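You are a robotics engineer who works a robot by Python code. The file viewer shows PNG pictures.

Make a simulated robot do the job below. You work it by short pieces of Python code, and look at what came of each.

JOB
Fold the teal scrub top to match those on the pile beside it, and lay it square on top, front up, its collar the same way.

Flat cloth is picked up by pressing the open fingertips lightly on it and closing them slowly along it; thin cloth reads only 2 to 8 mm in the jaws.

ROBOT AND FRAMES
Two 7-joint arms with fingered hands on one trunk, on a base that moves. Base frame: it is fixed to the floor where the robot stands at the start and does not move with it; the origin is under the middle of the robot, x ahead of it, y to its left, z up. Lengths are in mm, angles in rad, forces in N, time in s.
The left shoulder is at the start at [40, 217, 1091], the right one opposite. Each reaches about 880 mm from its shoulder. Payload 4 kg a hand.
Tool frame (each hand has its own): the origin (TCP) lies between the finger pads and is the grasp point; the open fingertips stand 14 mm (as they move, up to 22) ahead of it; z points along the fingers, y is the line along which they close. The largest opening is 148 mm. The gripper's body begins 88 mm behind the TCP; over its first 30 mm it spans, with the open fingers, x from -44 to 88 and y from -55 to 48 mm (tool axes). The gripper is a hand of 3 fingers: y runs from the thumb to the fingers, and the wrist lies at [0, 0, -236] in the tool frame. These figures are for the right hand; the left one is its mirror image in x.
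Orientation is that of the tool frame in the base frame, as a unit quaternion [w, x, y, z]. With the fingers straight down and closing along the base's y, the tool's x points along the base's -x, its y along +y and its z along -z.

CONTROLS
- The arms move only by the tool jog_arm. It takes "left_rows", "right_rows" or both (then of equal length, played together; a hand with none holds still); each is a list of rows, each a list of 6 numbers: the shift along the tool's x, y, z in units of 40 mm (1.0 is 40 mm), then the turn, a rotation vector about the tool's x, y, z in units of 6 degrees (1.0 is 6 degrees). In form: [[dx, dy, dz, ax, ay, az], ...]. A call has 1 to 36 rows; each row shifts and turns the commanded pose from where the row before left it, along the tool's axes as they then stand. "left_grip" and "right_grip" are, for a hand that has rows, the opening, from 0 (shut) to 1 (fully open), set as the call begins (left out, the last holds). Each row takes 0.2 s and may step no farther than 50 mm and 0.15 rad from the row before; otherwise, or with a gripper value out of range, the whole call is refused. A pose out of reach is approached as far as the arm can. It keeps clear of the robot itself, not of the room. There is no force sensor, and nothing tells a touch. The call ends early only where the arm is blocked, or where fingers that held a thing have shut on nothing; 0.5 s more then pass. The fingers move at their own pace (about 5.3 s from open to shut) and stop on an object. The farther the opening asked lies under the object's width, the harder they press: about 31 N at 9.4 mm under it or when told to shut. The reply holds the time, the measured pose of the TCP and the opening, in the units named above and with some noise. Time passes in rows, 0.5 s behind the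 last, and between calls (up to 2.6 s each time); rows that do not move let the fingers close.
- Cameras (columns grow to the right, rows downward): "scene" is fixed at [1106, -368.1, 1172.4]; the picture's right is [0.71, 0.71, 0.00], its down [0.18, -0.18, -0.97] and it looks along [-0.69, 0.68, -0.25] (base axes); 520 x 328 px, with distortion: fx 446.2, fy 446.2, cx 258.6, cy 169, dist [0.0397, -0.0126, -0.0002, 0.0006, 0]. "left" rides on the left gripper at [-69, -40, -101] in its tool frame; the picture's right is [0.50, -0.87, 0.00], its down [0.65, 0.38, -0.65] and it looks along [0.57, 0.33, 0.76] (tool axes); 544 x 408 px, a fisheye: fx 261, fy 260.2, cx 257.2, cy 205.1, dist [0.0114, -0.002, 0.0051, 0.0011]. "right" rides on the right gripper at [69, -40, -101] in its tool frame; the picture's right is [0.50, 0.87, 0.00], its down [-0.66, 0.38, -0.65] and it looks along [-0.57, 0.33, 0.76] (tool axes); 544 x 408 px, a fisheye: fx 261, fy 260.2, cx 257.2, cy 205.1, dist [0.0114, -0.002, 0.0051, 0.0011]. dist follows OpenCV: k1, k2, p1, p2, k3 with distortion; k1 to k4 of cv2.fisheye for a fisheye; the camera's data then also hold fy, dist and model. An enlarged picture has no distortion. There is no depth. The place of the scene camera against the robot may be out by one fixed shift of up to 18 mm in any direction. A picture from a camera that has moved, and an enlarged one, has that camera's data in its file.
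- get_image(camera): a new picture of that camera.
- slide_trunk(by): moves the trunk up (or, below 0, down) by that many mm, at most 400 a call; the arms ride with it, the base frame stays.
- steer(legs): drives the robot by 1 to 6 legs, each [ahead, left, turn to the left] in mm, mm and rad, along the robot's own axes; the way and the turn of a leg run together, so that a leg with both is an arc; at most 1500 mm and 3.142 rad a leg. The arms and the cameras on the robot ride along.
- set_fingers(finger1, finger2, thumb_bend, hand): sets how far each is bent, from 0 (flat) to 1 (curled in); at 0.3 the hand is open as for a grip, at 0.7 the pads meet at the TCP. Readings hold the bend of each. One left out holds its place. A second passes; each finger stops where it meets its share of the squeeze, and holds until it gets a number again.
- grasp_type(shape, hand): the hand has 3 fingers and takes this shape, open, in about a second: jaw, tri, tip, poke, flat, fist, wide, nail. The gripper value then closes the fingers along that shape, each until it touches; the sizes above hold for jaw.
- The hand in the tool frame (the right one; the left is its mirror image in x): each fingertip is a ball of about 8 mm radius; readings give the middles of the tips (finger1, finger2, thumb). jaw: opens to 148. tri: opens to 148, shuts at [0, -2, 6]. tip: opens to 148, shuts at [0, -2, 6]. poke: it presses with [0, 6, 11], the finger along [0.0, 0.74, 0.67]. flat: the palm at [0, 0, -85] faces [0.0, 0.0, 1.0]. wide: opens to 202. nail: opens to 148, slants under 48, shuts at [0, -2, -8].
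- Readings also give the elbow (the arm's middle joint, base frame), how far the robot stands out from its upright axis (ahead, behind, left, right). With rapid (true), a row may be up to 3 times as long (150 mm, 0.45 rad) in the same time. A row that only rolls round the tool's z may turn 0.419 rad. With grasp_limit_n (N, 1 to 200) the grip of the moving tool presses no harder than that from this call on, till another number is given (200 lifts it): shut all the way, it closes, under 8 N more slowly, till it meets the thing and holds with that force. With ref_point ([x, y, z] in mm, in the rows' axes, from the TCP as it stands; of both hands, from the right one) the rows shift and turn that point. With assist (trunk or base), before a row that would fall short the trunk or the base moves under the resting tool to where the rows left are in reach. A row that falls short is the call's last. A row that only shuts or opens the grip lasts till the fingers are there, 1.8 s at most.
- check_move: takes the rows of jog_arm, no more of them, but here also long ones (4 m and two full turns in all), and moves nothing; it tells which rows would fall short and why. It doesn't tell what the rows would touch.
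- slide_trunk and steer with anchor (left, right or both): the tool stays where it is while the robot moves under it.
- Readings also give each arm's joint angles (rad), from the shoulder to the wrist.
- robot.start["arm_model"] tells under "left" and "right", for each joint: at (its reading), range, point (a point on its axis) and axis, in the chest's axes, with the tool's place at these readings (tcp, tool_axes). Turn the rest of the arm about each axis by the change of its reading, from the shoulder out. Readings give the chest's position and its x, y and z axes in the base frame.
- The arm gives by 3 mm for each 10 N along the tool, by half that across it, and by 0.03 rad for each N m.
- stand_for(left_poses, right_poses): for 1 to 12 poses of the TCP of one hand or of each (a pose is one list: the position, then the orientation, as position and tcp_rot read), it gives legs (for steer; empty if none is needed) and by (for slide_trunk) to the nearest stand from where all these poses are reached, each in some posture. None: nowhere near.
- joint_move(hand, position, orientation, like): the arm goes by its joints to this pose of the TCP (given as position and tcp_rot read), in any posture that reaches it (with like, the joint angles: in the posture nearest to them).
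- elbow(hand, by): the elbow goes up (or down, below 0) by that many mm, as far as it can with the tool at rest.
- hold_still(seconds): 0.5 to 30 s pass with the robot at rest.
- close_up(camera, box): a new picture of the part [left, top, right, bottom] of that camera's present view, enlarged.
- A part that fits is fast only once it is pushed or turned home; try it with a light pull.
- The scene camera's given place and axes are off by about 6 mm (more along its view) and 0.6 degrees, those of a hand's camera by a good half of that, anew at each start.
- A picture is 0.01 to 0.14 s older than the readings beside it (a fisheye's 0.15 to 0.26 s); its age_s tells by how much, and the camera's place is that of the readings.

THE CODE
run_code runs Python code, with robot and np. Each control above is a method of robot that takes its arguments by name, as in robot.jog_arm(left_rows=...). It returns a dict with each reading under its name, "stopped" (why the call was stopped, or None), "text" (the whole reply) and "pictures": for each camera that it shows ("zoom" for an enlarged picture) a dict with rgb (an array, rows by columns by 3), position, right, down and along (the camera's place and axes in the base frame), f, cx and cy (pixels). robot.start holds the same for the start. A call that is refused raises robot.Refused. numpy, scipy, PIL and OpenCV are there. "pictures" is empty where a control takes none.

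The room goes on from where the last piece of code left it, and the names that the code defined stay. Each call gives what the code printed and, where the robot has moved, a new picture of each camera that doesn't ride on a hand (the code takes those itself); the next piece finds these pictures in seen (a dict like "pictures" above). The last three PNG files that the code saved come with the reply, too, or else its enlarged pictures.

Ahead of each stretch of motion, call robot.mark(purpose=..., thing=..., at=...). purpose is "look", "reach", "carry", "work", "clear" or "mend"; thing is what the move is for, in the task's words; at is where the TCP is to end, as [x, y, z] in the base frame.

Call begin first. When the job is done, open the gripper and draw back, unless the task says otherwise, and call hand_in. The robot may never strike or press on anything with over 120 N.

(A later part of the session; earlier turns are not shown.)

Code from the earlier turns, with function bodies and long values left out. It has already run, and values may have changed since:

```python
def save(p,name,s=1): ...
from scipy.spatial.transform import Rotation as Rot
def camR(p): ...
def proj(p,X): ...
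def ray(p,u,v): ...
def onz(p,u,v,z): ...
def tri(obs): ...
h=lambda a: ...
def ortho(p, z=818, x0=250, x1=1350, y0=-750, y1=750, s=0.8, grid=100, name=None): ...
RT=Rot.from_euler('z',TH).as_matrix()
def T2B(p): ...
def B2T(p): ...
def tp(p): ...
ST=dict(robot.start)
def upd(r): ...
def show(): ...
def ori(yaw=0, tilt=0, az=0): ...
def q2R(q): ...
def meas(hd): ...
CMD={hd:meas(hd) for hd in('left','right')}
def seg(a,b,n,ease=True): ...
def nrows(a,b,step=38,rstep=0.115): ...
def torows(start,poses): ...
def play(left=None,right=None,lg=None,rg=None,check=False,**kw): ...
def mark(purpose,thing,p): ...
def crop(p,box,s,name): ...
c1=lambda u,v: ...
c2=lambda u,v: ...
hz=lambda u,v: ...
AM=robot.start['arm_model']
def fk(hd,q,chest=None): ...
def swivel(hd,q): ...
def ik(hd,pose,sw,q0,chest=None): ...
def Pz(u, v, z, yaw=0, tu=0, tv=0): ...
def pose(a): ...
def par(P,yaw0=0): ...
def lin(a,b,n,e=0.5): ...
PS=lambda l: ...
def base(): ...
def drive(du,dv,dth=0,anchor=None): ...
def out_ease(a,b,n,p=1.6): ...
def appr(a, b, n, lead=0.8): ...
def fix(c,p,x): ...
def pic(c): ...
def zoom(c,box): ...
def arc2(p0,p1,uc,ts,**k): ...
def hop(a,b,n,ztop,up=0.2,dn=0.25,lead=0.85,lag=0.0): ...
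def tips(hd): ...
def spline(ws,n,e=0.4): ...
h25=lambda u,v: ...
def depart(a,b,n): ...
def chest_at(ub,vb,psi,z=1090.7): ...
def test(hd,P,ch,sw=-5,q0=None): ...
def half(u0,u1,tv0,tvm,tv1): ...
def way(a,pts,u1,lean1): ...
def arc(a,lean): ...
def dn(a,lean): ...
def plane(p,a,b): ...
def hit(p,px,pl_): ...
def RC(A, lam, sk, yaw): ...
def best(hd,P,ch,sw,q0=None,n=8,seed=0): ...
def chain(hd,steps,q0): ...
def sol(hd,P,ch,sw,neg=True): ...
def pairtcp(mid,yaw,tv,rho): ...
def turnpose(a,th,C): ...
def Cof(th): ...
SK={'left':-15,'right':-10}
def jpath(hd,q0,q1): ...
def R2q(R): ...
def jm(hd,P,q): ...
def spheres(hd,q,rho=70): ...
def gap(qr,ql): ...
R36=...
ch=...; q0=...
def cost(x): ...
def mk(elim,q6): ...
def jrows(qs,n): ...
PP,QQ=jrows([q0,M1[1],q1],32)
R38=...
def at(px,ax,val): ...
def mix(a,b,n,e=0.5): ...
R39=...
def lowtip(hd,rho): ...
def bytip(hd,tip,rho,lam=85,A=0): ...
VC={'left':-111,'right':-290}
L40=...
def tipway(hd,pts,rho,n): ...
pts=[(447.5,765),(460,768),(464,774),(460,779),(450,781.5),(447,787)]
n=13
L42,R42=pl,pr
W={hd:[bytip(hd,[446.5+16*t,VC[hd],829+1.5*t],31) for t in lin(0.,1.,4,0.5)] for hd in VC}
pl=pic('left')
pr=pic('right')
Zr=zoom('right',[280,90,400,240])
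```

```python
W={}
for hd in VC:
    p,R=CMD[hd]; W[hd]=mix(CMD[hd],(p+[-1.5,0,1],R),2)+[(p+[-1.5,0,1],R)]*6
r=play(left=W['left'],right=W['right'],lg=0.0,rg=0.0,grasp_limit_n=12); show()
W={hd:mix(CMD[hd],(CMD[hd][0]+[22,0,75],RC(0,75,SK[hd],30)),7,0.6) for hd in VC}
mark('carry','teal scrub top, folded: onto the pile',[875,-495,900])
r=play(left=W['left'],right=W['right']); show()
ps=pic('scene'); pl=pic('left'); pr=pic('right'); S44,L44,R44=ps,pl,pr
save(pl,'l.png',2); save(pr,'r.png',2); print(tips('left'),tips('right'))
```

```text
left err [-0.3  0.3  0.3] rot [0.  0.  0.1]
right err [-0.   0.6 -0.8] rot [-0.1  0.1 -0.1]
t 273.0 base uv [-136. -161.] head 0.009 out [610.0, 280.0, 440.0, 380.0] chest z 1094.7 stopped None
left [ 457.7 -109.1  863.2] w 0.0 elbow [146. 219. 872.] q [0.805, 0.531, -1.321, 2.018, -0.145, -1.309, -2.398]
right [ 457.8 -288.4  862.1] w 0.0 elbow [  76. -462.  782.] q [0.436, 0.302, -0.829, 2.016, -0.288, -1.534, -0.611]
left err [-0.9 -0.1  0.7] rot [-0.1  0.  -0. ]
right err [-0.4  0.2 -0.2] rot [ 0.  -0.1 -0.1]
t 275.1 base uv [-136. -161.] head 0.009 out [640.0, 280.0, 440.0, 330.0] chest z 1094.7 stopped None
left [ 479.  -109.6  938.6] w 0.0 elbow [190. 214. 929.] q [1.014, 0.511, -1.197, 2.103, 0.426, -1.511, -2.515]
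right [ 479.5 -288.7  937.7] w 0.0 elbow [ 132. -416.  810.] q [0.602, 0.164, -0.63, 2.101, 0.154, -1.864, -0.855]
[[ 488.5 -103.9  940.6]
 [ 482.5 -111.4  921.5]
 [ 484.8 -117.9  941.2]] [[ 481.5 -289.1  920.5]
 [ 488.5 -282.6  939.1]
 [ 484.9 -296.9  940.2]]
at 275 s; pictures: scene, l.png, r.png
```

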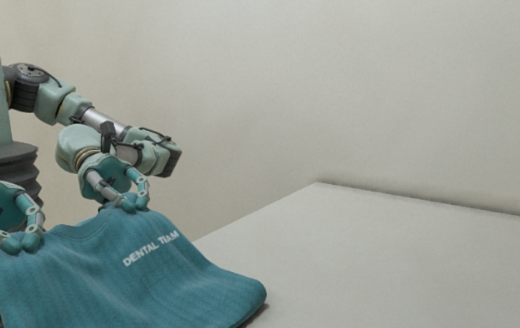

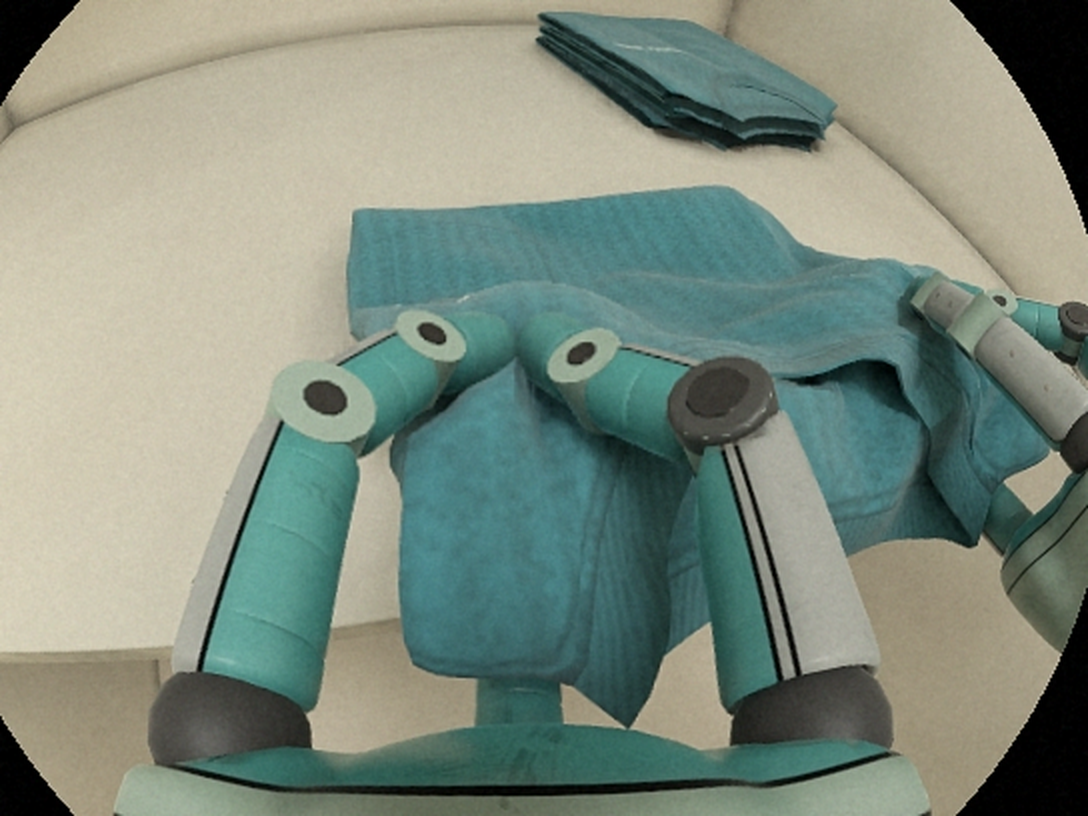

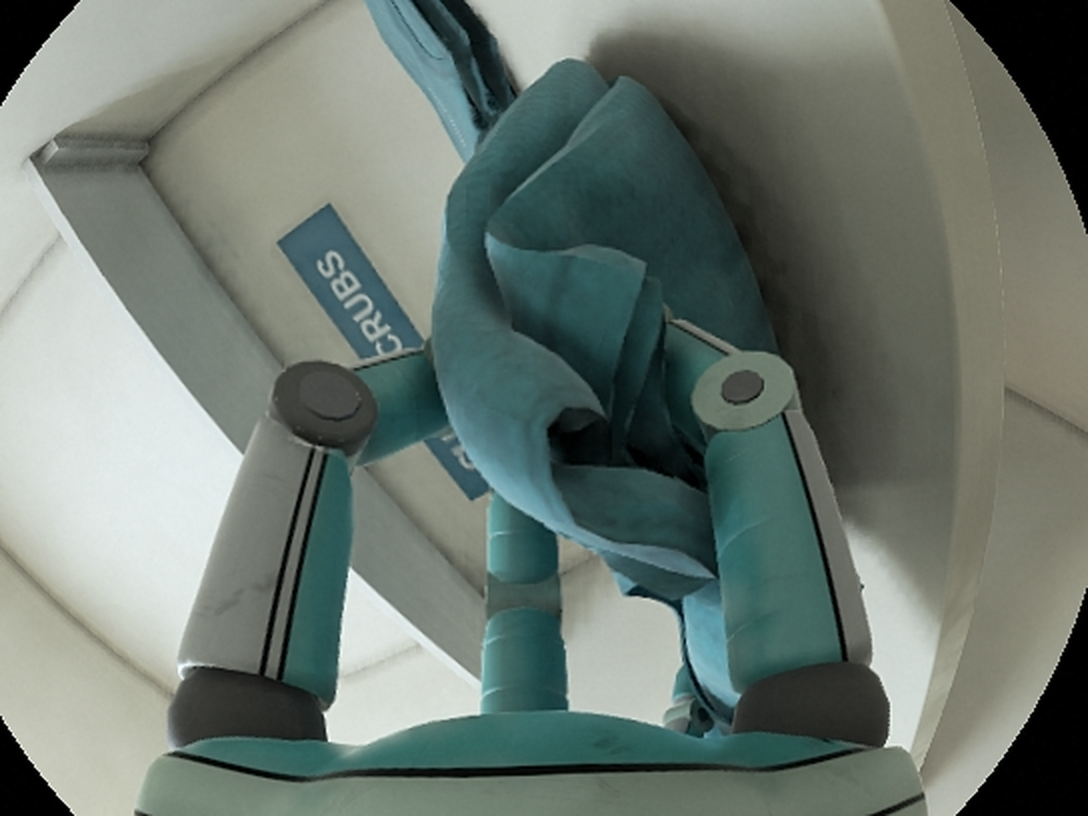

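```python
print(ST['trunk travel left (down, up)'])
r=upd(robot.slide_trunk(by=215)); 
for hd in VC: CMD[hd]=meas(hd)
show()
ps=pic('scene'); pl=pic('left'); pr=pic('right'); S45,L45,R45=ps,pl,pr
save(ps,'s.png',2); save(pl,'l.png',2); save(pr,'r.png',2)
```

```text
[-265.0, 240.0]
t 278.4 base uv [-136. -161.] head 0.009 out [640.0, 280.0, 440.0, 330.0] chest z 1309.8 stopped None
left [ 480.  -109.4 1152.7] w 0.0 elbow [ 190.  214. 1144.] q [1.014, 0.511, -1.199, 2.103, 0.424, -1.513, -2.513]
right [ 480.  -288.1 1151.8] w 0.0 elbow [ 132. -416. 1025.] q [0.6, 0.164, -0.634, 2.103, 0.152, -1.866, -0.852]
at 279 s; pictures: scene, s.png, l.png, r.png
```

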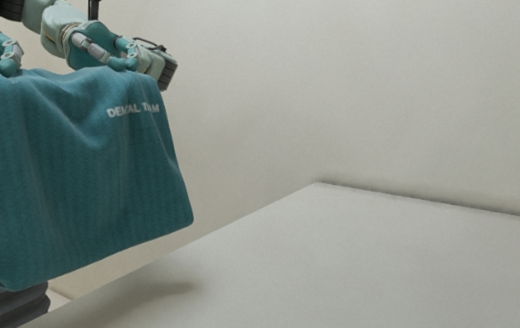

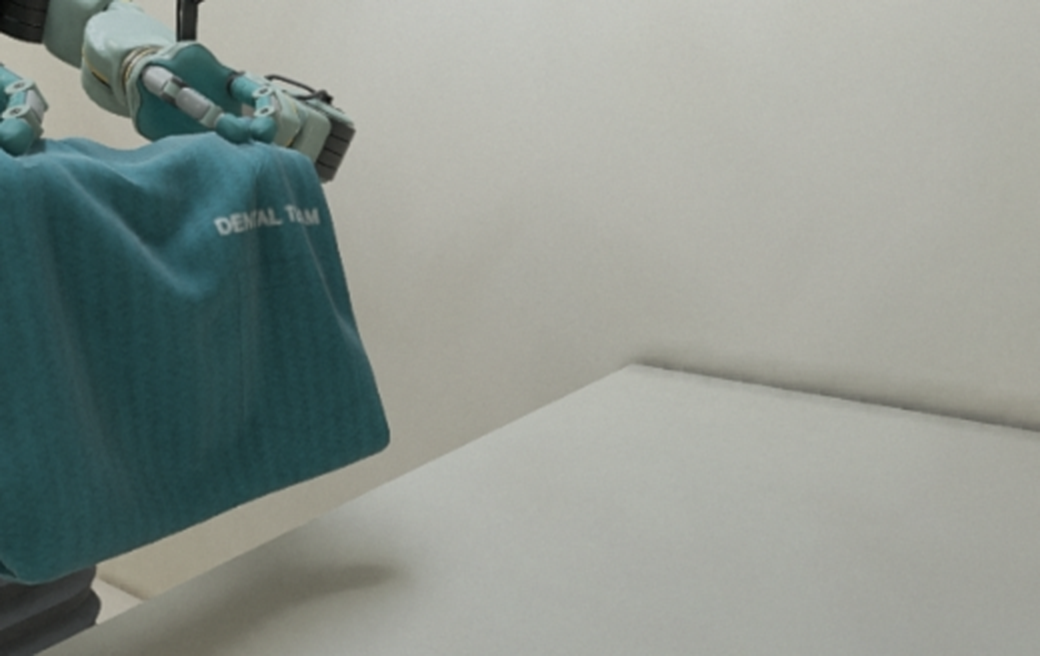

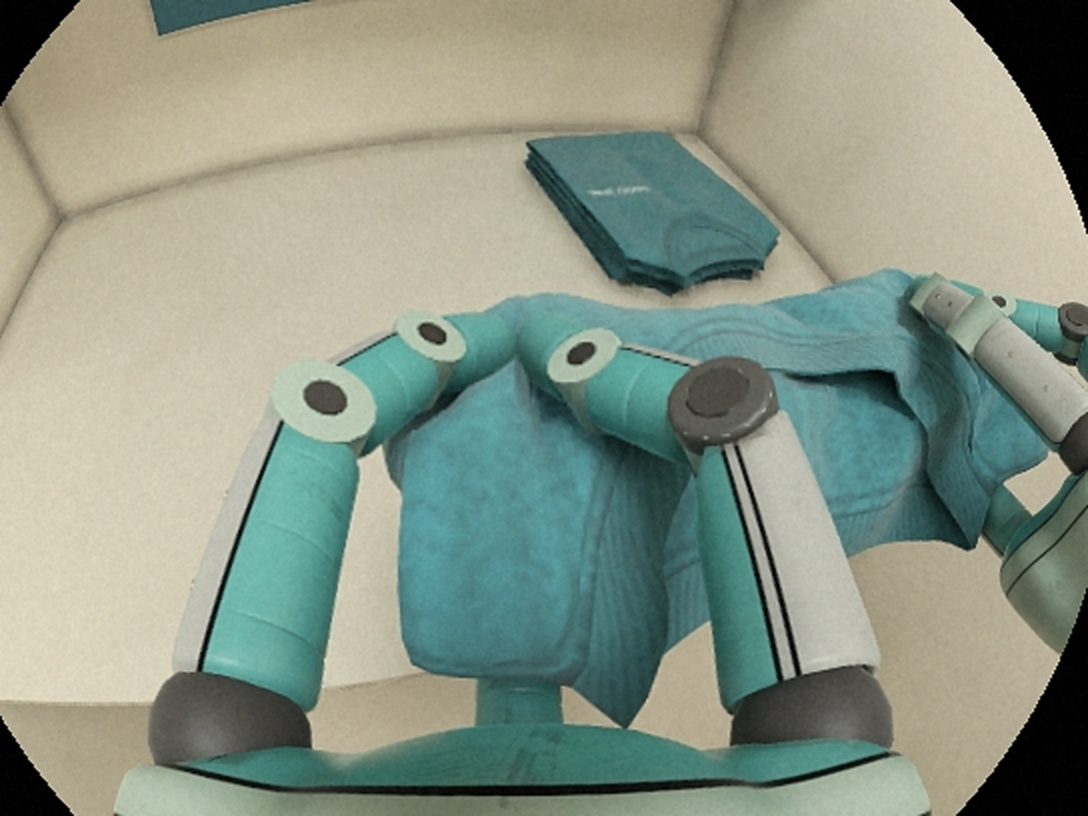

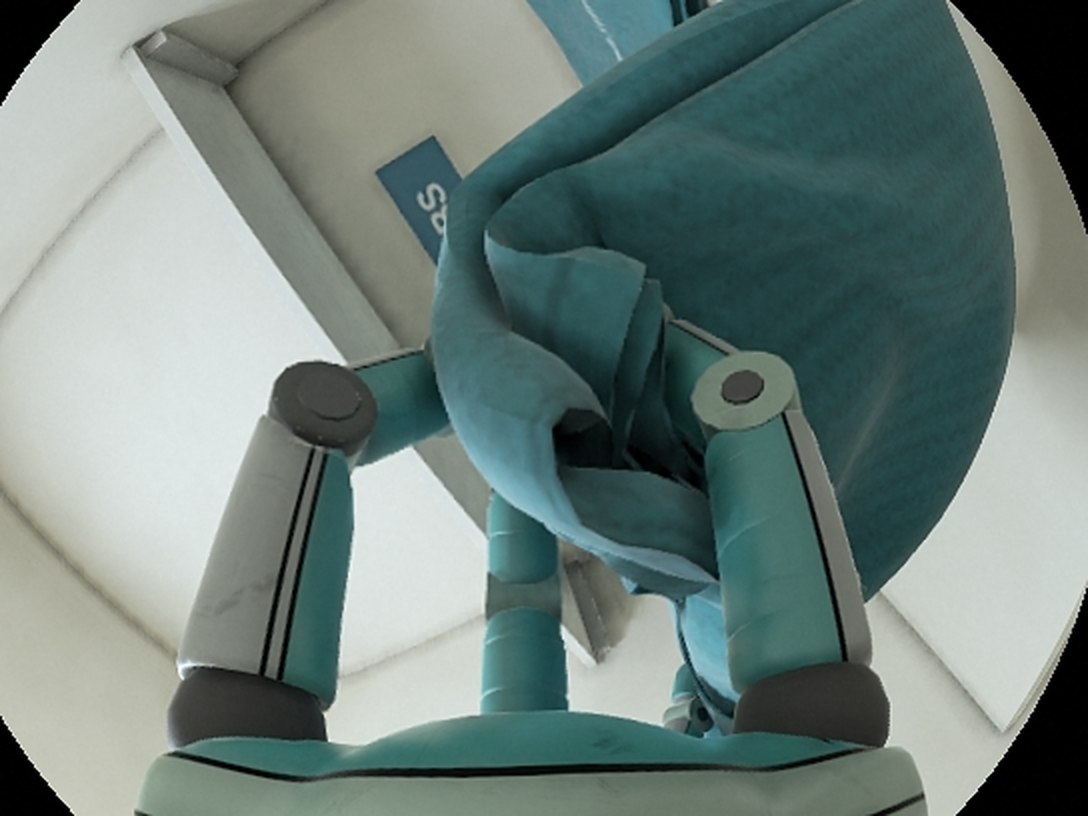

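```python
P=plane(S45,(40,583),(380,450))
for px in [(955,15),(995,130),(1014,280),(995,420),(940,520),(880,588)]: print('fold',px,hit(R45,px,P).round())
print(tri([(S45,*hz(388,443)),(R45,*hz(868,598))]))
print('shelf RF',tri([(R45,*hz(133,47)),(R39,*hz(103,158)),(R42,*hz(88,148)),(R44,*hz(33,157))]))
print('shelf LF',tri([(R45,*hz(586,660)),(R38,*hz(474,681))]))
print('shelf back',tri([(R45,*hz(225,88)),(R39,*hz(195,152)),(R42,*hz(190,142))]))
Zp=zoom('left',[250,50,400,160]); save(Zp,'z1.png',2); ortho(Zp,875,760,1240,-680,-280,2,20,'o1.png');
```

```text
fold (955, 15) [ 523. -319.  902.]
fold (995, 130) [ 520. -261.  898.]
fold (1014, 280) [ 522. -177.  896.]
fold (995, 420) [536. -70. 899.]
fold (940, 520) [576.  57. 915.]
fold (880, 588) [640. 212. 942.]
(array([540.79734833, -21.54150909, 969.31862093]), [array([  5.1, -39.9]), array([ 28.5, -38.3])])
shelf RF (array([1006.35038747, -736.84375346, 1362.94425923]), [array([1.1, 0.7]), array([-0.9,  0.4]), array([-0.1, -1.3]), array([0.1, 0.5])])
shelf LF (array([1061.33881083,  610.34109775, 1395.16130006]), [array([0.1, 0.7]), array([-0.1, -0.6])])
shelf back (array([1285.30510424, -713.07029786, 1356.07265065]), [array([0.1, 0.2]), array([-0.4,  0.3]), array([ 0.3, -0.4])])
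at 279 s; pictures: z1.png, o1.png
```

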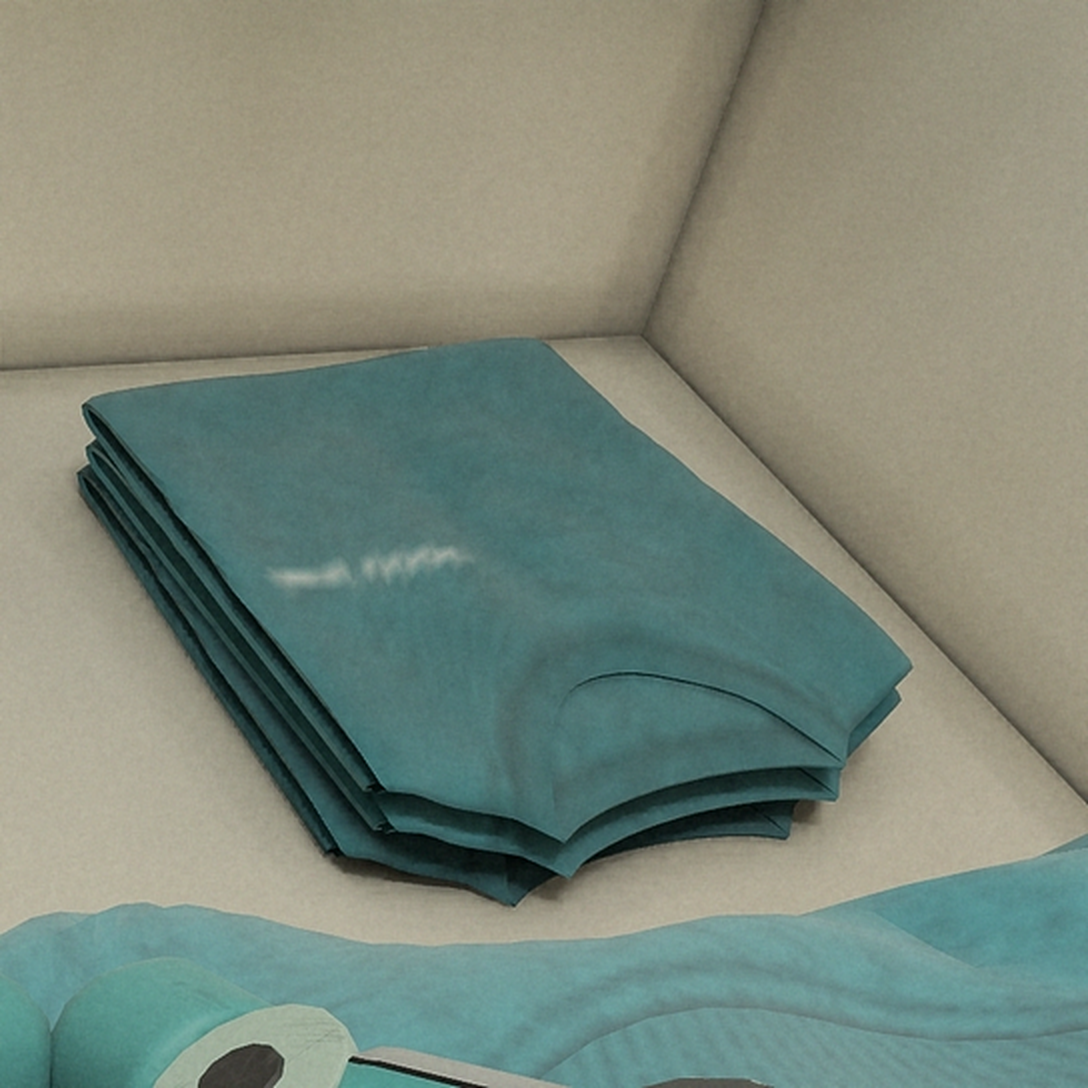

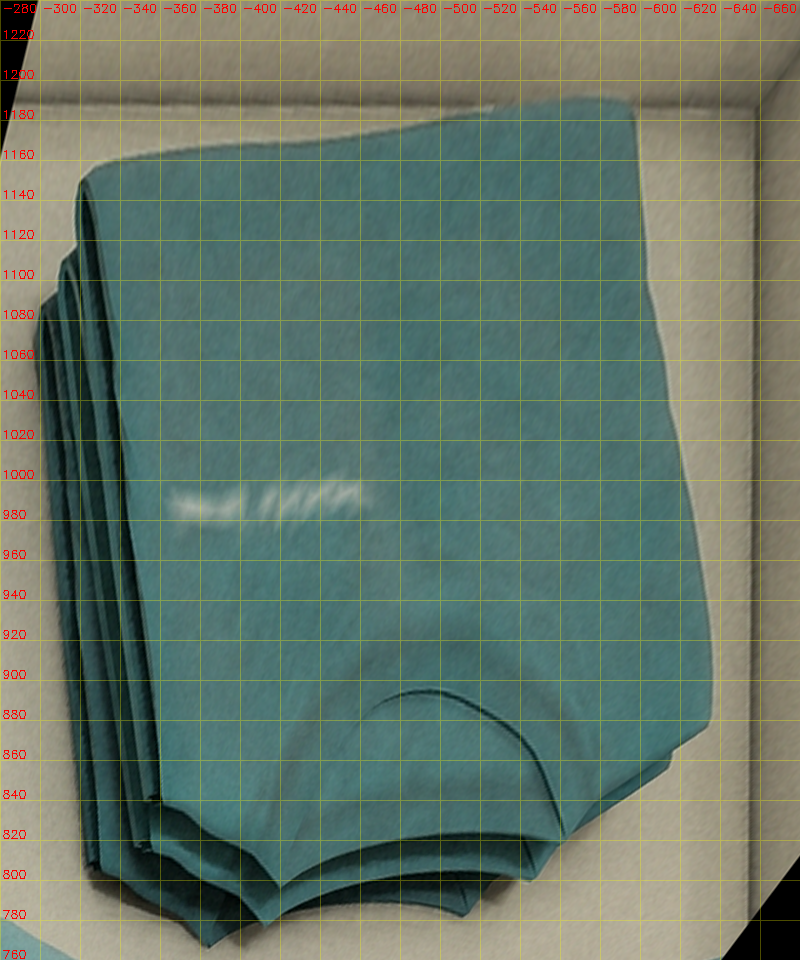

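```python
def jac(hd,q,c):
    m=AM[hd]; T=np.eye(4); Ps=[];As=[]
    for i in range(7):
        p=np.array(m['point'][i]); a=np.array(m['axis'][i]); a=a/np.linalg.norm(a)
        Ps.append((T@np.r_[p,1])[:3]); As.append(T[:3,:3]@a)
        R=Rot.from_rotvec(a*(q[i]-m['at'][i])).as_matrix(); A=np.eye(4); A[:3,:3]=R; A[:3,3]=p-R@p; T=T@A
    tcp=(T@np.r_[m['tcp'],1])[:3]; R=T[:3,:3]@np.array(m['tool_axes']).T
    J=np.array([np.r_[c[1]@np.cross(a,tcp-p),300*c[1]@a] for p,a in zip(Ps,As)]).T
    return J,c[1]@tcp+c[0],c[1]@R
def simarm(hd,q,poses,c,lam=3.):
    q=np.array(q,float); rg=np.array(AM[hd]['range']); out=[]
    for P in poses:
        for it in range(12):
            J,t,R=jac(hd,q,c); e=np.r_[P[0]-t,300*Rot.from_matrix(P[1]@R.T).as_rotvec()]
            dq=J.T@np.linalg.solve(J@J.T+lam**2*np.eye(6),e); m=np.abs(dq).max()
            if m>0.1: dq*=0.1/m
            q=np.clip(q+dq,rg[:,0],rg[:,1])
        Pt,t,R=fk(hd,q,c); out.append((q.copy(),Pt[3],np.linalg.norm(P[0]-t),np.linalg.norm(Pt[5]-Pt[1])))
    return out
o=simarm('right',q0,PP,ch); print('flip',o[-1][0].round(2),o[-1][1].round(),'real [0.33, 0.112, -0.663, 2.436, 0.079, -2.056, -0.908]')
seq=mix(PP[-1],(np.array([368,-285,812.]),RC(0,85,-10,30)),7)
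o=simarm('right',[0.33, 0.112, -0.663, 2.436, 0.079, -2.056, -0.908],seq,ch); print(o[-1][0].round(2),'real [0.215, 0.353, -0.934, 2.136, -0.496, -1.578, -0.492]')
seq=mix(seq[-1],(np.array([458,-289,862.]),RC(0,85,-10,30)),7); seq+=mix(seq[-1],(np.array([480,-289,938.]),RC(0,75,-10,30)),7)
o=simarm('right',[0.215, 0.353, -0.934, 2.136, -0.496, -1.578, -0.492],seq,ch); print(o[-1][0].round(2),'real [0.602, 0.164, -0.63, 2.101, 0.154, -1.864, -0.855]')
for hd in VC:
    q=np.array(ST[hd+'_joint angles']); d=[]
    for q4 in (0.04,0.1,0.2,0.3,0.4,0.5,0.6):
        q[3]=q4; P_=fk(hd,q)[0]; d.append(round(np.linalg.norm(P_[5]-P_[1]),1))
    print(hd,d, (fk(hd,ST[hd+'_joint angles'])[1]-meas(hd)[0]).round(1))
```

```text
flip [-0.03 -0.4  -0.04  2.51 -2.86  1.5   0.33] [ -73. -232.  759.] real [0.33, 0.112, -0.663, 2.436, 0.079, -2.056, -0.908]
[ 0.22  0.35 -0.93  2.12 -0.5  -1.57 -0.49] real [0.215, 0.353, -0.934, 2.136, -0.496, -1.578, -0.492]
[ 0.61  0.16 -0.63  2.08  0.15 -1.85 -0.85] real [0.602, 0.164, -0.63, 2.101, 0.154, -1.864, -0.855]
left [np.float64(644.0), np.float64(645.2), np.float64(645.8), np.float64(644.9), np.float64(642.3), np.float64(638.2), np.float64(632.5)] [-3.8 -1.   3.4]
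right [np.float64(644.1), np.float64(645.3), np.float64(645.9), np.float64(644.9), np.float64(642.4), np.float64(638.3), np.float64(632.6)] [-3.8 -0.8  2.6]
at 279 s; pictures: none, as the robot has not moved
```

```python
def chs(ub,vb,psi,z):
    c=chest_at(ub,vb,psi,z); return (c[0]+c[1]@[3.8,0.9,-3],c[1])
b=base(); print(b, B2T(ST['chest position']), chest_at(b[0],b[1],np.degrees(b[2]),1309.8)[0])
HALF=89.5
def pairpose(mid,A,lam):
    l=np.array([-np.sin(np.radians(A)),np.cos(np.radians(A)),0]); mid=np.array(mid,float)
    return {'left':(mid+HALF*l,RC(A,lam,SK['left'],30)),'right':(mid-HALF*l,RC(A,lam,SK['right'],30))}
def pairway(ws): # ws: list of [u,v,z,A,lam]
    PP=[pairpose(w[:3],w[3],w[4]) for w in ws]; return {hd:[p[hd] for p in PP] for hd in VC}
ah=np.array([np.cos(np.radians(7.2)),np.sin(np.radians(7.2))]); PC=np.array([817,-502.])
def onaxis(s,z,A,lam): return np.r_[PC+s*ah,z,A,lam]
def maxs(c,z,A,lam):
    out={}
    for hd in VC:
        S=fk(hd,ST[hd+'_joint angles'],c)[0][1]
        ss=np.arange(200,360.); ok=[]
        for s in ss:
            P=pairpose(onaxis(s,z,A,lam)[:3],A,lam)[hd]; w=P[0]-236*P[1][:,2]; ok.append(np.linalg.norm(w-S)<=643)
        out[hd]=ss[np.array(ok)].max()
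    return out
print('need s =',356-45)
for vb in(-330,-360,-390):
    for zt in(1310,1240,1190):
        print(vb,zt,[(lam,maxs(chs(222,vb,0,zt),1135,8,lam)) for lam in(78,88)])
```

```text
[-1.3646132e+02 -1.6079051e+02  9.0000000e-03] [-128.74221186 -158.50679129 1309.8       ] [-132.47048169 -159.75455126 1309.8       ]
need s = 311
-330 1310 [(78, {'left': np.float64(276.0), 'right': np.float64(300.0)}), (88, {'left': np.float64(271.0), 'right': np.float64(295.0)})]
-330 1240 [(78, {'left': np.float64(288.0), 'right': np.float64(309.0)}), (88, {'left': np.float64(287.0), 'right': np.float64(310.0)})]
-330 1190 [(78, {'left': np.float64(291.0), 'right': np.float64(312.0)}), (88, {'left': np.float64(294.0), 'right': np.float64(315.0)})]
-360 1310 [(78, {'left': np.float64(288.0), 'right': np.float64(299.0)}), (88, {'left': np.float64(283.0), 'right': np.float64(294.0)})]
-360 1240 [(78, {'left': np.float64(299.0), 'right': np.float64(309.0)}), (88, {'left': np.float64(299.0), 'right': np.float64(309.0)})]
-360 1190 [(78, {'left': np.float64(302.0), 'right': np.float64(311.0)}), (88, {'left': np.float64(305.0), 'right': np.float64(314.0)})]
-390 1310 [(78, {'left': np.float64(298.0), 'right': np.float64(297.0)}), (88, {'left': np.float64(293.0), 'right': np.float64(292.0)})]
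-390 1240 [(78, {'left': np.float64(309.0), 'right': np.float64(306.0)}), (88, {'left': np.float64(309.0), 'right': np.float64(307.0)})]
-390 1190 [(78, {'left': np.float64(312.0), 'right': np.float64(309.0)}), (88, {'left': np.float64(315.0), 'right': np.float64(312.0)})]
at 279 s; pictures: none, as the robot has not moved
```

```python
def chs(ub,vb,psi,z):
    c=chest_at(ub,vb,psi,z); return (c[0]+c[1]@[7.5,2,-3],c[1])
def simall(ub,vb,zt,sfar=308,verbose=True,lam_end=50):
    c=chs(ub,vb,0,zt); b=base(); dz=zt-ST['chest position'][2]
    mid=(CMD['left'][0]+CMD['right'][0])/2+[ub-b[0],vb-b[1],0]
    w0=np.r_[mid,0,75]
    ws=lin(w0+[0,0,dz,0,0],w0,3)+lin(w0,onaxis(sfar,1152,8,85),10)+lin(onaxis(sfar,1152,8,85),onaxis(sfar,1115,8,85),2)+lin(onaxis(sfar,1115,8,85),onaxis(88,912,9,lam_end),12,0)
    last=ws[-1]; back=last.copy(); back[:2]-=100*ah; back[2]+=60; ws+=lin(last,back,4,0)
    W=pairway(ws)
    for hd in('right','left'):
        o=simarm(hd,ST[hd+'_joint angles'],W[hd],c)
        E=np.array([x[1] for x in o]); print(hd,'vb',vb,'zt',zt,'elbow v min',E[:,1].min().round(),'z min',E[3:,2].min().round(),'max err',max(x[2] for x in o).round(1))
        if verbose:
            for w,x in list(zip(ws,o))[2::2]: print('   ',w.round(),'elbow',x[1].round(),'d',round(x[3]),'err',round(x[2],1),x[0].round(2))
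simall(222,-380,1230)
simall(222,-360,1260,300,False); simall(222,-380,1310,296,False)
```

```text
right vb -380 zt 1230 elbow v min -766.0 z min 983.0 max err 0.0
    [ 838. -418. 1152.    0.   75.] elbow [ 535. -593.  976.] d 368 err 0.0 [ 0.74  0.04 -0.51  2.14  0.32 -2.09 -0.95]
    [ 8.820e+02 -4.250e+02  1.152e+03  1.000e+00  7.700e+01] elbow [ 549. -624.  993.] d 405 err 0.0 [ 0.8   0.12 -0.54  2.    0.3  -1.89 -0.94]
    [ 945. -435. 1152.    3.   79.] elbow [ 568. -653. 1024.] d 463 err 0.0 [ 0.9   0.21 -0.6   1.75  0.26 -1.58 -0.95]
    [1016. -446. 1152.    5.   81.] elbow [ 589. -661. 1062.] d 530 err 0.0 [ 1.02  0.24 -0.67  1.42  0.18 -1.22 -0.98]
    [1079. -456. 1152.    7.   83.] elbow [ 611. -645. 1106.] d 592 err 0.0 [ 1.16  0.19 -0.74  1.02  0.07 -0.84 -1.01]
    [1123. -463. 1152.    8.   85.] elbow [ 628. -606. 1156.] d 636 err 0.0 [ 1.31  0.09 -0.79  0.55 -0.09 -0.46 -1.  ]
    [1123. -463. 1115.    8.   85.] elbow [ 626. -596. 1144.] d 640 err 0.0 [ 1.28  0.06 -0.76  0.46 -0.31 -0.37 -0.87]
    [1086. -468. 1081.    8.   79.] elbow [ 607. -645. 1095.] d 609 err 0.0 [ 1.13  0.2  -0.79  0.88  0.06 -0.69 -1.04]
    [1050. -473. 1047.    8.   73.] elbow [ 589. -672. 1066.] d 580 err 0.0 [ 1.04  0.27 -0.79  1.11  0.22 -0.9  -1.07]
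    [1013. -477. 1014.    8.   68.] elbow [ 571. -692. 1044.] d 555 err 0.0 [ 0.96  0.33 -0.77  1.27  0.35 -1.07 -1.07]
    [ 977. -482.  980.    9.   62.] elbow [ 553. -707. 1025.] d 533 err 0.0 [ 0.89  0.37 -0.76  1.41  0.45 -1.22 -1.06]
    [ 941. -486.  946.    9.   56.] elbow [ 536. -719. 1009.] d 513 err 0.0 [ 0.82  0.4  -0.76  1.51  0.54 -1.36 -1.04]
    [ 904. -491.  912.    9.   50.] elbow [ 518. -729.  995.] d 497 err 0.0 [ 0.75  0.43 -0.75  1.59  0.62 -1.47 -1.02]
    [ 855. -497.  942.    9.   50.] elbow [ 498. -751.  988.] d 440 err 0.0 [ 0.69  0.49 -0.69  1.85  0.72 -1.7  -0.92]
    [ 805. -504.  972.    9.   50.] elbow [ 482. -766.  983.] d 383 err 0.0 [ 0.64  0.54 -0.63  2.09  0.86 -1.94 -0.8 ]
left vb -380 zt 1230 elbow v min -235.0 z min 991.0 max err 0.0
    [ 838. -418. 1152.    0.   75.] elbow [ 580.  -11. 1106.] d 365 err 0.0 [ 1.15  0.5  -1.1   2.16  0.69 -1.68 -2.52]
    [ 8.820e+02 -4.250e+02  1.152e+03  1.000e+00  7.700e+01] elbow [ 588.  -26. 1110.] d 406 err 0.0 [ 1.17  0.45 -1.13  1.99  0.59 -1.54 -2.58]
    [ 945. -435. 1152.    3.   79.] elbow [ 602.  -53. 1119.] d 466 err 0.0 [ 1.22  0.38 -1.16  1.74  0.46 -1.34 -2.64]
    [1016. -446. 1152.    5.   81.] elbow [ 617.  -94. 1134.] d 534 err 0.0 [ 1.27  0.26 -1.2   1.4   0.32 -1.1  -2.69]
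    [1079. -456. 1152.    7.   83.] elbow [ 628. -150. 1154.] d 596 err 0.0 [ 1.33  0.11 -1.23  0.99  0.17 -0.83 -2.7 ]
    [1123. -463. 1152.    8.   85.] elbow [ 627. -221. 1179.] d 638 err 0.0 [ 1.41 -0.08 -1.27  0.51 -0.   -0.52 -2.66]
    [1123. -463. 1115.    8.   85.] elbow [ 622. -235. 1163.] d 642 err 0.0 [ 1.36 -0.12 -1.27  0.41 -0.19 -0.45 -2.52]
    [1086. -468. 1081.    8.   79.] elbow [ 621. -181. 1129.] d 614 err 0.0 [ 1.27  0.02 -1.23  0.83  0.1  -0.76 -2.66]
    [1050. -473. 1047.    8.   73.] elbow [ 614. -158. 1105.] d 588 err 0.0 [ 1.19  0.09 -1.21  1.05  0.24 -0.96 -2.67]
    [1013. -477. 1014.    8.   68.] elbow [ 605. -145. 1082.] d 565 err 0.0 [ 1.12  0.12 -1.19  1.21  0.35 -1.12 -2.66]
    [ 977. -482.  980.    9.   62.] elbow [ 594. -137. 1060.] d 546 err 0.0 [ 1.06  0.14 -1.17  1.33  0.44 -1.26 -2.63]
    [ 941. -486.  946.    9.   56.] elbow [ 582. -133. 1040.] d 529 err 0.0 [ 0.99  0.15 -1.15  1.43  0.52 -1.38 -2.59]
    [ 904. -491.  912.    9.   50.] elbow [ 569. -130. 1020.] d 515 err 0.0 [ 0.93  0.16 -1.14  1.5   0.59 -1.48 -2.55]
    [ 855. -497.  942.    9.   50.] elbow [ 559. -128. 1007.] d 466 err 0.0 [ 0.88  0.16 -1.1   1.74  0.67 -1.75 -2.44]
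    [ 805. -504.  972.    9.   50.] elbow [ 548. -141.  991.] d 420 err 0.0 [ 0.82  0.13 -1.05  1.94  0.77 -2.06 -2.33]
right vb -360 zt 1260 elbow v min -777.0 z min 999.0 max err 0.0
left vb -360 zt 1260 elbow v min -312.0 z min 926.0 max err 706.8
right vb -380 zt 1310 elbow v min -780.0 z min 1030.0 max err 0.0
left vb -380 zt 1310 elbow v min -262.0 z min 1032.0 max err 2.8
at 279 s; pictures: none, as the robot has not moved
```

```python
def simall(ub,vb,zt,sfar=308,verbose=True,lam_end=50,sw0=-88,hands=('right',)):
    c=chs(ub,vb,0,zt); b=base(); dz=zt-ST['chest position'][2]
    mid=(CMD['left'][0]+CMD['right'][0])/2+[ub-b[0],vb-b[1],0]
    w0=np.r_[mid,0,75]
    ws=lin(w0+[0,0,dz,0,0],w0,3)+lin(w0,onaxis(sfar,1152,8,85),10)+lin(onaxis(sfar,1152,8,85),onaxis(sfar,1115,8,85),2)+lin(onaxis(sfar,1115,8,85),onaxis(88,912,9,lam_end),12,0)
    last=ws[-1]; back=last.copy(); back[:2]-=80*ah; back[2]+=55; ws+=lin(last,back,4,0)
    W=pairway(ws)
    for hd in hands:
        q=np.array(ST[hd+'_joint angles'])
        if hd=='right' and sw0:
            P0=fk(hd,q)[1:]
            for s in np.linspace(swivel(hd,q)[0],sw0,5): q,e,Pt=ik(hd,P0,s,q)
            print('start',q.round(2),Pt[3].round(),'now',B2T(ST['right_elbow']).round(),swivel(hd,ST[hd+'_joint angles'])[0])
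        o=simarm(hd,q,W[hd],c)
        E=np.array([x[1] for x in o]); print(hd,'vb',vb,'zt',zt,'elbow v min',E[:,1].min().round(),'z min',E[3:,2].min().round(),'max err',max(x[2] for x in o).round(1))
        if verbose:
            for w,x in list(zip(ws,o))[2::2]: print('   ',[int(a) for a in w],'elbow',x[1].round(),'d',round(x[3]),'err',round(x[2],1),x[0].round(2))
simall(222,-375,1230)
```

```text
start [ 0.45 -0.13 -0.34  2.1  -0.06 -1.6  -1.34] [  89. -318.  997.] now [ 132. -416. 1025.] -62.76010146906789
right vb -375 zt 1230 elbow v min -642.0 z min 921.0 max err 0.0
    [838, -412, 1152, 0, 75] elbow [ 499. -492.  960.] d 368 err 0.0 [ 0.62 -0.25 -0.26  2.14  0.05 -1.84 -1.43]
    [881, -420, 1152, 1, 76] elbow [ 518. -521.  968.] d 405 err 0.0 [ 0.68 -0.17 -0.24  2.    0.08 -1.69 -1.42]
    [945, -431, 1152, 3, 78] elbow [ 546. -558.  989.] d 463 err 0.0 [ 0.78 -0.07 -0.24  1.75  0.08 -1.45 -1.4 ]
    [1015, -444, 1152, 4, 81] elbow [ 575. -587. 1026.] d 529 err 0.0 [ 0.91  0.02 -0.28  1.42  0.05 -1.13 -1.4 ]
    [1079, -455, 1152, 6, 83] elbow [ 604. -596. 1078.] d 592 err 0.0 [ 1.07  0.05 -0.34  1.02 -0.02 -0.78 -1.4 ]
    [1122, -463, 1152, 8, 85] elbow [ 625. -584. 1142.] d 635 err 0.0 [ 1.25  0.01 -0.37  0.56 -0.18 -0.42 -1.37]
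    [1122, -463, 1115, 8, 85] elbow [ 623. -578. 1133.] d 640 err 0.0 [ 1.23 -0.01 -0.33  0.47 -0.38 -0.32 -1.26]
    [1086, -467, 1081, 8, 79] elbow [ 600. -607. 1070.] d 608 err 0.0 [ 1.05  0.08 -0.39  0.88  0.   -0.65 -1.42]
    [1049, -472, 1047, 8, 73] elbow [ 578. -621. 1033.] d 580 err 0.0 [ 0.93  0.12 -0.38  1.11  0.15 -0.88 -1.45]
    [1013, -477, 1013, 8, 67] elbow [ 557. -630. 1005.] d 555 err 0.0 [ 0.83  0.14 -0.36  1.28  0.25 -1.07 -1.46]
    [977, -481, 979, 8, 61] elbow [ 536. -636.  981.] d 532 err 0.0 [ 0.74  0.15 -0.33  1.41  0.33 -1.24 -1.45]
    [940, -486, 945, 8, 55] elbow [ 515. -640.  961.] d 513 err 0.0 [ 0.66  0.16 -0.31  1.51  0.4  -1.39 -1.44]
    [904, -490, 912, 9, 50] elbow [ 494. -641.  943.] d 496 err 0.0 [ 0.59  0.17 -0.29  1.59  0.46 -1.52 -1.43]
    [864, -495, 939, 9, 50] elbow [ 477. -641.  930.] d 450 err 0.0 [ 0.53  0.16 -0.23  1.81  0.55 -1.73 -1.39]
    [824, -500, 967, 9, 50] elbow [ 465. -633.  921.] d 404 err 0.0 [ 0.48  0.13 -0.17  2.    0.64 -1.95 -1.35]
at 279 s; pictures: none, as the robot has not moved
```

```python
mark('carry','teal scrub top, folded: onto the pile',[904,-491,912])
r=upd(robot.slide_trunk(by=-72,anchor='both')); show()
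q=np.array(ST['right_joint angles']); P0=fk('right',q)[1:]; e0=fk('right',q)[0][3]
for s in np.linspace(swivel('right',q)[0],-86,5): q,e,Pt=ik('right',P0,s,q)
print('sw now',swivel('right',ST['right_joint angles']),'target elbow',Pt[3].round(),'from',e0.round(),q.round(2))
r=upd(robot.elbow(hand='right',by=float(np.round(Pt[3][2]-e0[2]-1)))); show(); print(swivel('right',ST['right_joint angles']))
for hd in VC: CMD[hd]=meas(hd)
```

```text
t 280.6 base uv [-136. -161.] head 0.009 out [640.0, 280.0, 440.0, 290.0] chest z 1237.6 stopped None
left [ 479.6 -109.5 1155.2] w 0.0 elbow [ 214.  208. 1114.] q [1.15, 0.489, -1.114, 2.15, 0.667, -1.667, -2.517]
right [ 480.  -288.  1153.4] w 0.0 elbow [ 169. -377.  982.] q [0.726, 0.051, -0.515, 2.149, 0.3, -2.073, -0.946]
sw now (np.float64(-68.87872058255958), np.float64(258.12481280012236), np.float64(367.1209370099826)) target elbow [ 143. -308.  965.] from [ 170. -378.  982.] [ 0.63 -0.16 -0.32  2.15  0.11 -1.89 -1.3 ]
t 281.9 base uv [-136. -161.] head 0.007 out [640.0, 280.0, 440.0, 280.0] chest z 1237.9 stopped None
left [ 479.7 -109.5 1154.2] w 0.0 elbow [ 214.  208. 1113.] q [1.148, 0.49, -1.115, 2.149, 0.663, -1.663, -2.519]
right [ 479.4 -288.4 1153. ] w 0.0 elbow [ 150. -331.  968.] q [0.658, -0.086, -0.387, 2.15, 0.168, -1.955, -1.183]
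(np.float64(-80.34383493524267), np.float64(258.204116985197), np.float64(366.8662322325604))
at 282 s; pictures: scene
```

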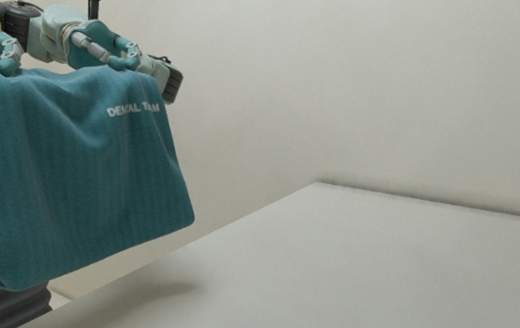

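```python
r=drive(322,-208,-0.007); show()
ps=pic('scene'); pl=pic('left'); pr=pic('right'); S46,L46,R46=ps,pl,pr
save(ps,'s.png',2); save(pl,'l.png',2); save(pr,'r.png',2)
```

```text
t 285.4 base uv [ 192. -369.] head -0.01 out [640.0, 280.0, 440.0, 280.0] chest z 1237.9 stopped None
left [ 803.3 -330.1 1154.3] w 0.0 elbow [ 543.   -9. 1113.] q [1.147, 0.49, -1.115, 2.15, 0.663, -1.665, -2.517]
right [ 800.5 -508.7 1153.4] w 0.0 elbow [ 472. -547.  968.] q [0.658, -0.086, -0.387, 2.152, 0.168, -1.955, -1.183]
at 286 s; pictures: scene, s.png, l.png, r.png
```

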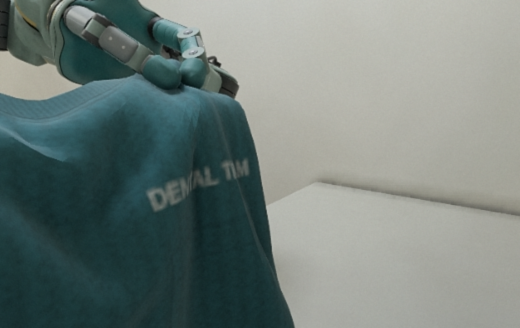

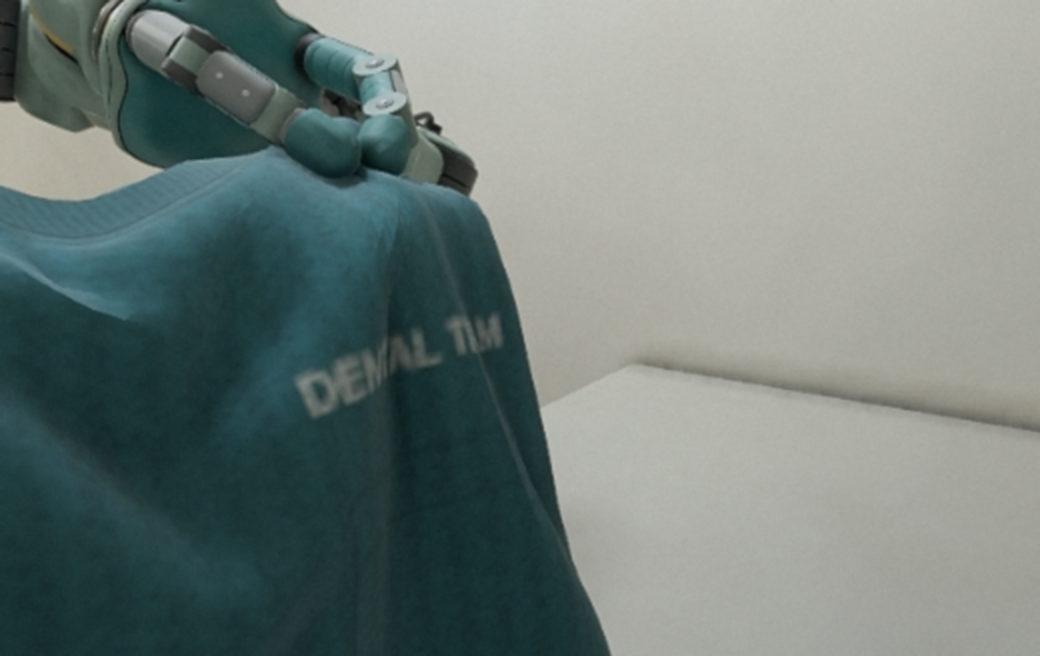

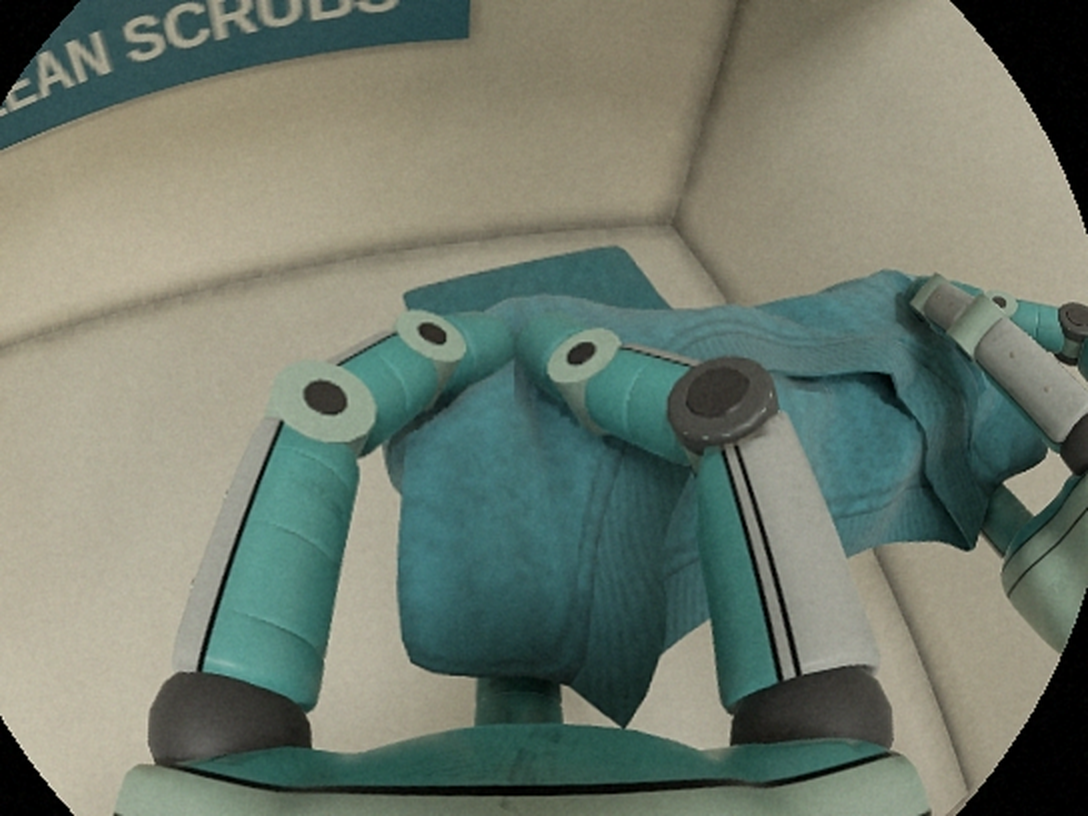

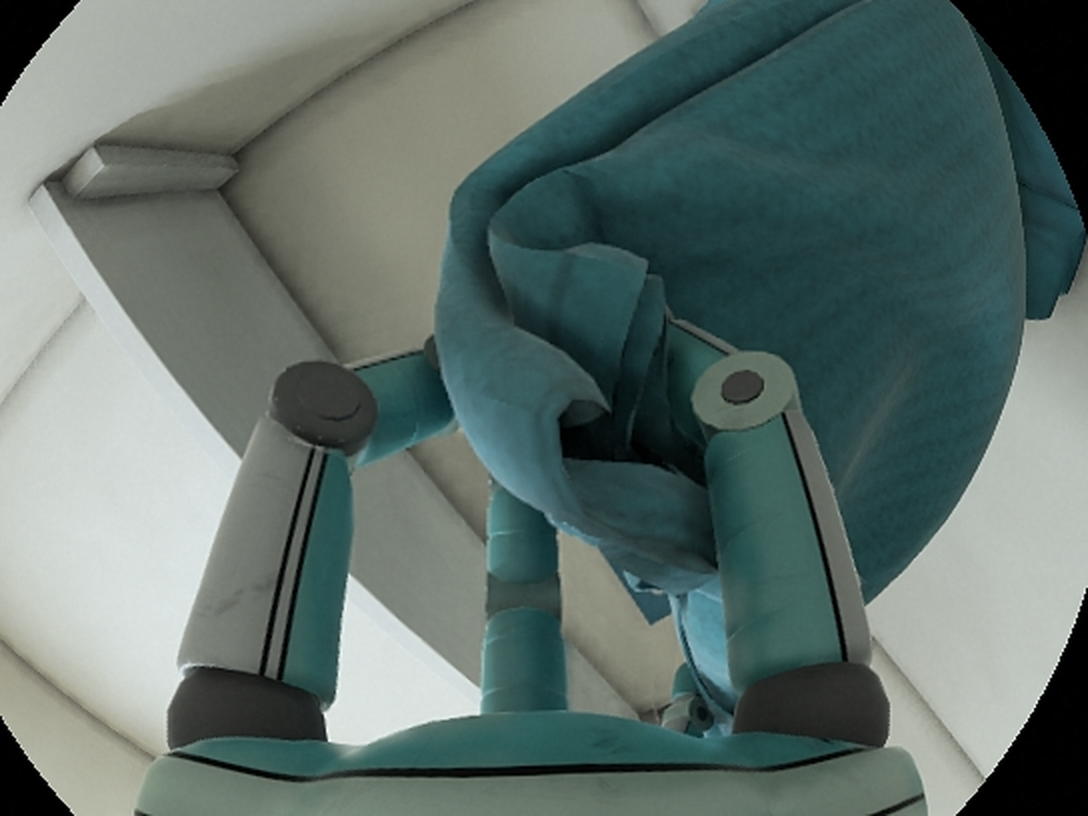

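```python
r=drive(28,-8,0.01); show()
def cnow(): return (B2T(ST['chest position'])+[3.8,0.9,-3],RT.T@np.array(ST['chest axes']).T)
print([ (fk(hd,ST[hd+'_joint angles'],cnow())[1]-meas(hd)[0]).round(1) for hd in VC])
print([(lam,z,maxs(cnow(),z,8,lam)) for lam in(80,88) for z in (1150,1125)])
def cur():
    a,b=CMD['left'][0],CMD['right'][0]; d=a-b; A=np.degrees(np.arctan2(-d[0],d[1])); z=CMD['right'][1][:,2]
    zz=Rot.from_euler('z',-A,degrees=True).apply(z); return np.r_[(a+b)/2,A,np.degrees(np.arctan2(zz[0],-zz[2]))],np.linalg.norm(d)/2
w0,hf=cur(); print(w0.round(1),hf)
def simway(ws,step=2,hands=('right',)):
    W=pairway(ws)
    for hd in hands:
        o=simarm(hd,ST[hd+'_joint angles'],W[hd],cnow())
        for w,x in list(zip(ws,o))[step-1::step]: print('   ',hd[0],[int(a) for a in w],'elbow',x[1].round(),'d',round(x[3]),'err',round(x[2],1),x[0].round(2))
sfar=305
ws=lin(w0,onaxis(sfar,1152,8,85),10)+lin(onaxis(sfar,1152,8,85),onaxis(sfar,1115,8,85),2)+lin(onaxis(sfar,1115,8,85),onaxis(88,912,9,50),12,0)
last=ws[-1]; back=last.copy(); back[:2]-=80*ah; back[2]+=55; ws+=lin(last,back,4,0)
simway(ws)
```

```text
t 288.8 base uv [ 215. -376.] head 0.003 out [630.0, 280.0, 440.0, 280.0] chest z 1237.9 stopped None
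left [ 830.1 -331.8 1154.5] w 0.0 elbow [ 566.  -13. 1113.] q [1.147, 0.49, -1.115, 2.15, 0.663, -1.665, -2.517]
right [ 829.  -510.3 1153.4] w 0.0 elbow [ 500. -552.  968.] q [0.658, -0.086, -0.387, 2.152, 0.168, -1.955, -1.183]
[array([-0.2,  0.1,  0.4]), array([-0.2,  0.3,  0.9])]
[(80, 1150, {'left': np.float64(303.0), 'right': np.float64(305.0)}), (80, 1125, {'left': np.float64(300.0), 'right': np.float64(303.0)}), (88, 1150, {'left': np.float64(302.0), 'right': np.float64(306.0)}), (88, 1125, {'left': np.float64(299.0), 'right': np.float64(302.0)})]
[ 8.296e+02 -4.211e+02  1.154e+03 -3.000e-01  7.500e+01] 89.28780711832943
    r [873, -427, 1153, 0, 76] elbow [ 523. -580.  980.] d 405 err 0.0 [ 0.72 -0.01 -0.39  2.    0.18 -1.79 -1.17]
    r [938, -437, 1153, 2, 78] elbow [ 547. -613. 1007.] d 464 err 0.0 [ 0.82  0.09 -0.43  1.74  0.16 -1.5  -1.16]
    r [1010, -447, 1152, 4, 81] elbow [ 573. -630. 1047.] d 533 err 0.0 [ 0.96  0.14 -0.49  1.4   0.1  -1.16 -1.17]
    r [1075, -457, 1152, 6, 83] elbow [ 600. -623. 1099.] d 597 err 0.0 [ 1.12  0.12 -0.55  0.98 -0.01 -0.78 -1.18]
    r [1119, -463, 1152, 8, 85] elbow [ 621. -586. 1168.] d 641 err 0.0 [ 1.32  0.03 -0.59  0.43 -0.25 -0.36 -1.1 ]
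    r [1119, -463, 1115, 8, 85] elbow [ 622. -566. 1179.] d 646 err 0.3 [ 1.34 -0.03 -0.54  0.19 -0.86 -0.2  -0.63]
    r [1083, -468, 1081, 8, 79] elbow [ 610. -488. 1199.] d 644 err 201.5 [ 1.47 -0.21 -1.61  0.03 -2.02 -0.14  1.6 ]
    r [1047, -472, 1047, 8, 73] elbow [ 523. -434. 1036.] d 644 err 585.0 [ 0.99 -0.4  -2.47  0.03 -2.71 -0.98  3.  ]
    r [1011, -477, 1013, 8, 67] elbow [ 336. -428.  918.] d 644 err 898.8 [ 0.28 -0.4  -2.12  0.03 -2.34 -2.78  3.  ]
    r [976, -481, 979, 8, 61] elbow [ 377. -429.  930.] d 644 err 478.8 [ 0.31 -0.4  -0.97  0.03 -1.17 -2.86  3.  ]
    r [940, -486, 945, 8, 55] elbow [ 574. -443. 1119.] d 644 err 204.9 [ 1.13 -0.4  -0.32  0.03 -0.66 -2.72  3.  ]
    r [904, -490, 912, 9, 50] elbow [ 596. -448. 1212.] d 646 err 355.1 [ 1.41 -0.39 -0.23  0.23 -0.65 -2.57  2.95]
    r [864, -495, 939, 9, 50] elbow [ 598. -452. 1215.] d 646 err 300.0 [ 1.42 -0.4   0.02  0.23 -0.65 -2.71  2.93]
    r [824, -500, 967, 9, 50] elbow [ 602. -461. 1225.] d 645 err 243.8 [ 1.46 -0.4   0.35  0.27 -0.68 -2.8   2.91]
at 289 s; pictures: scene
```

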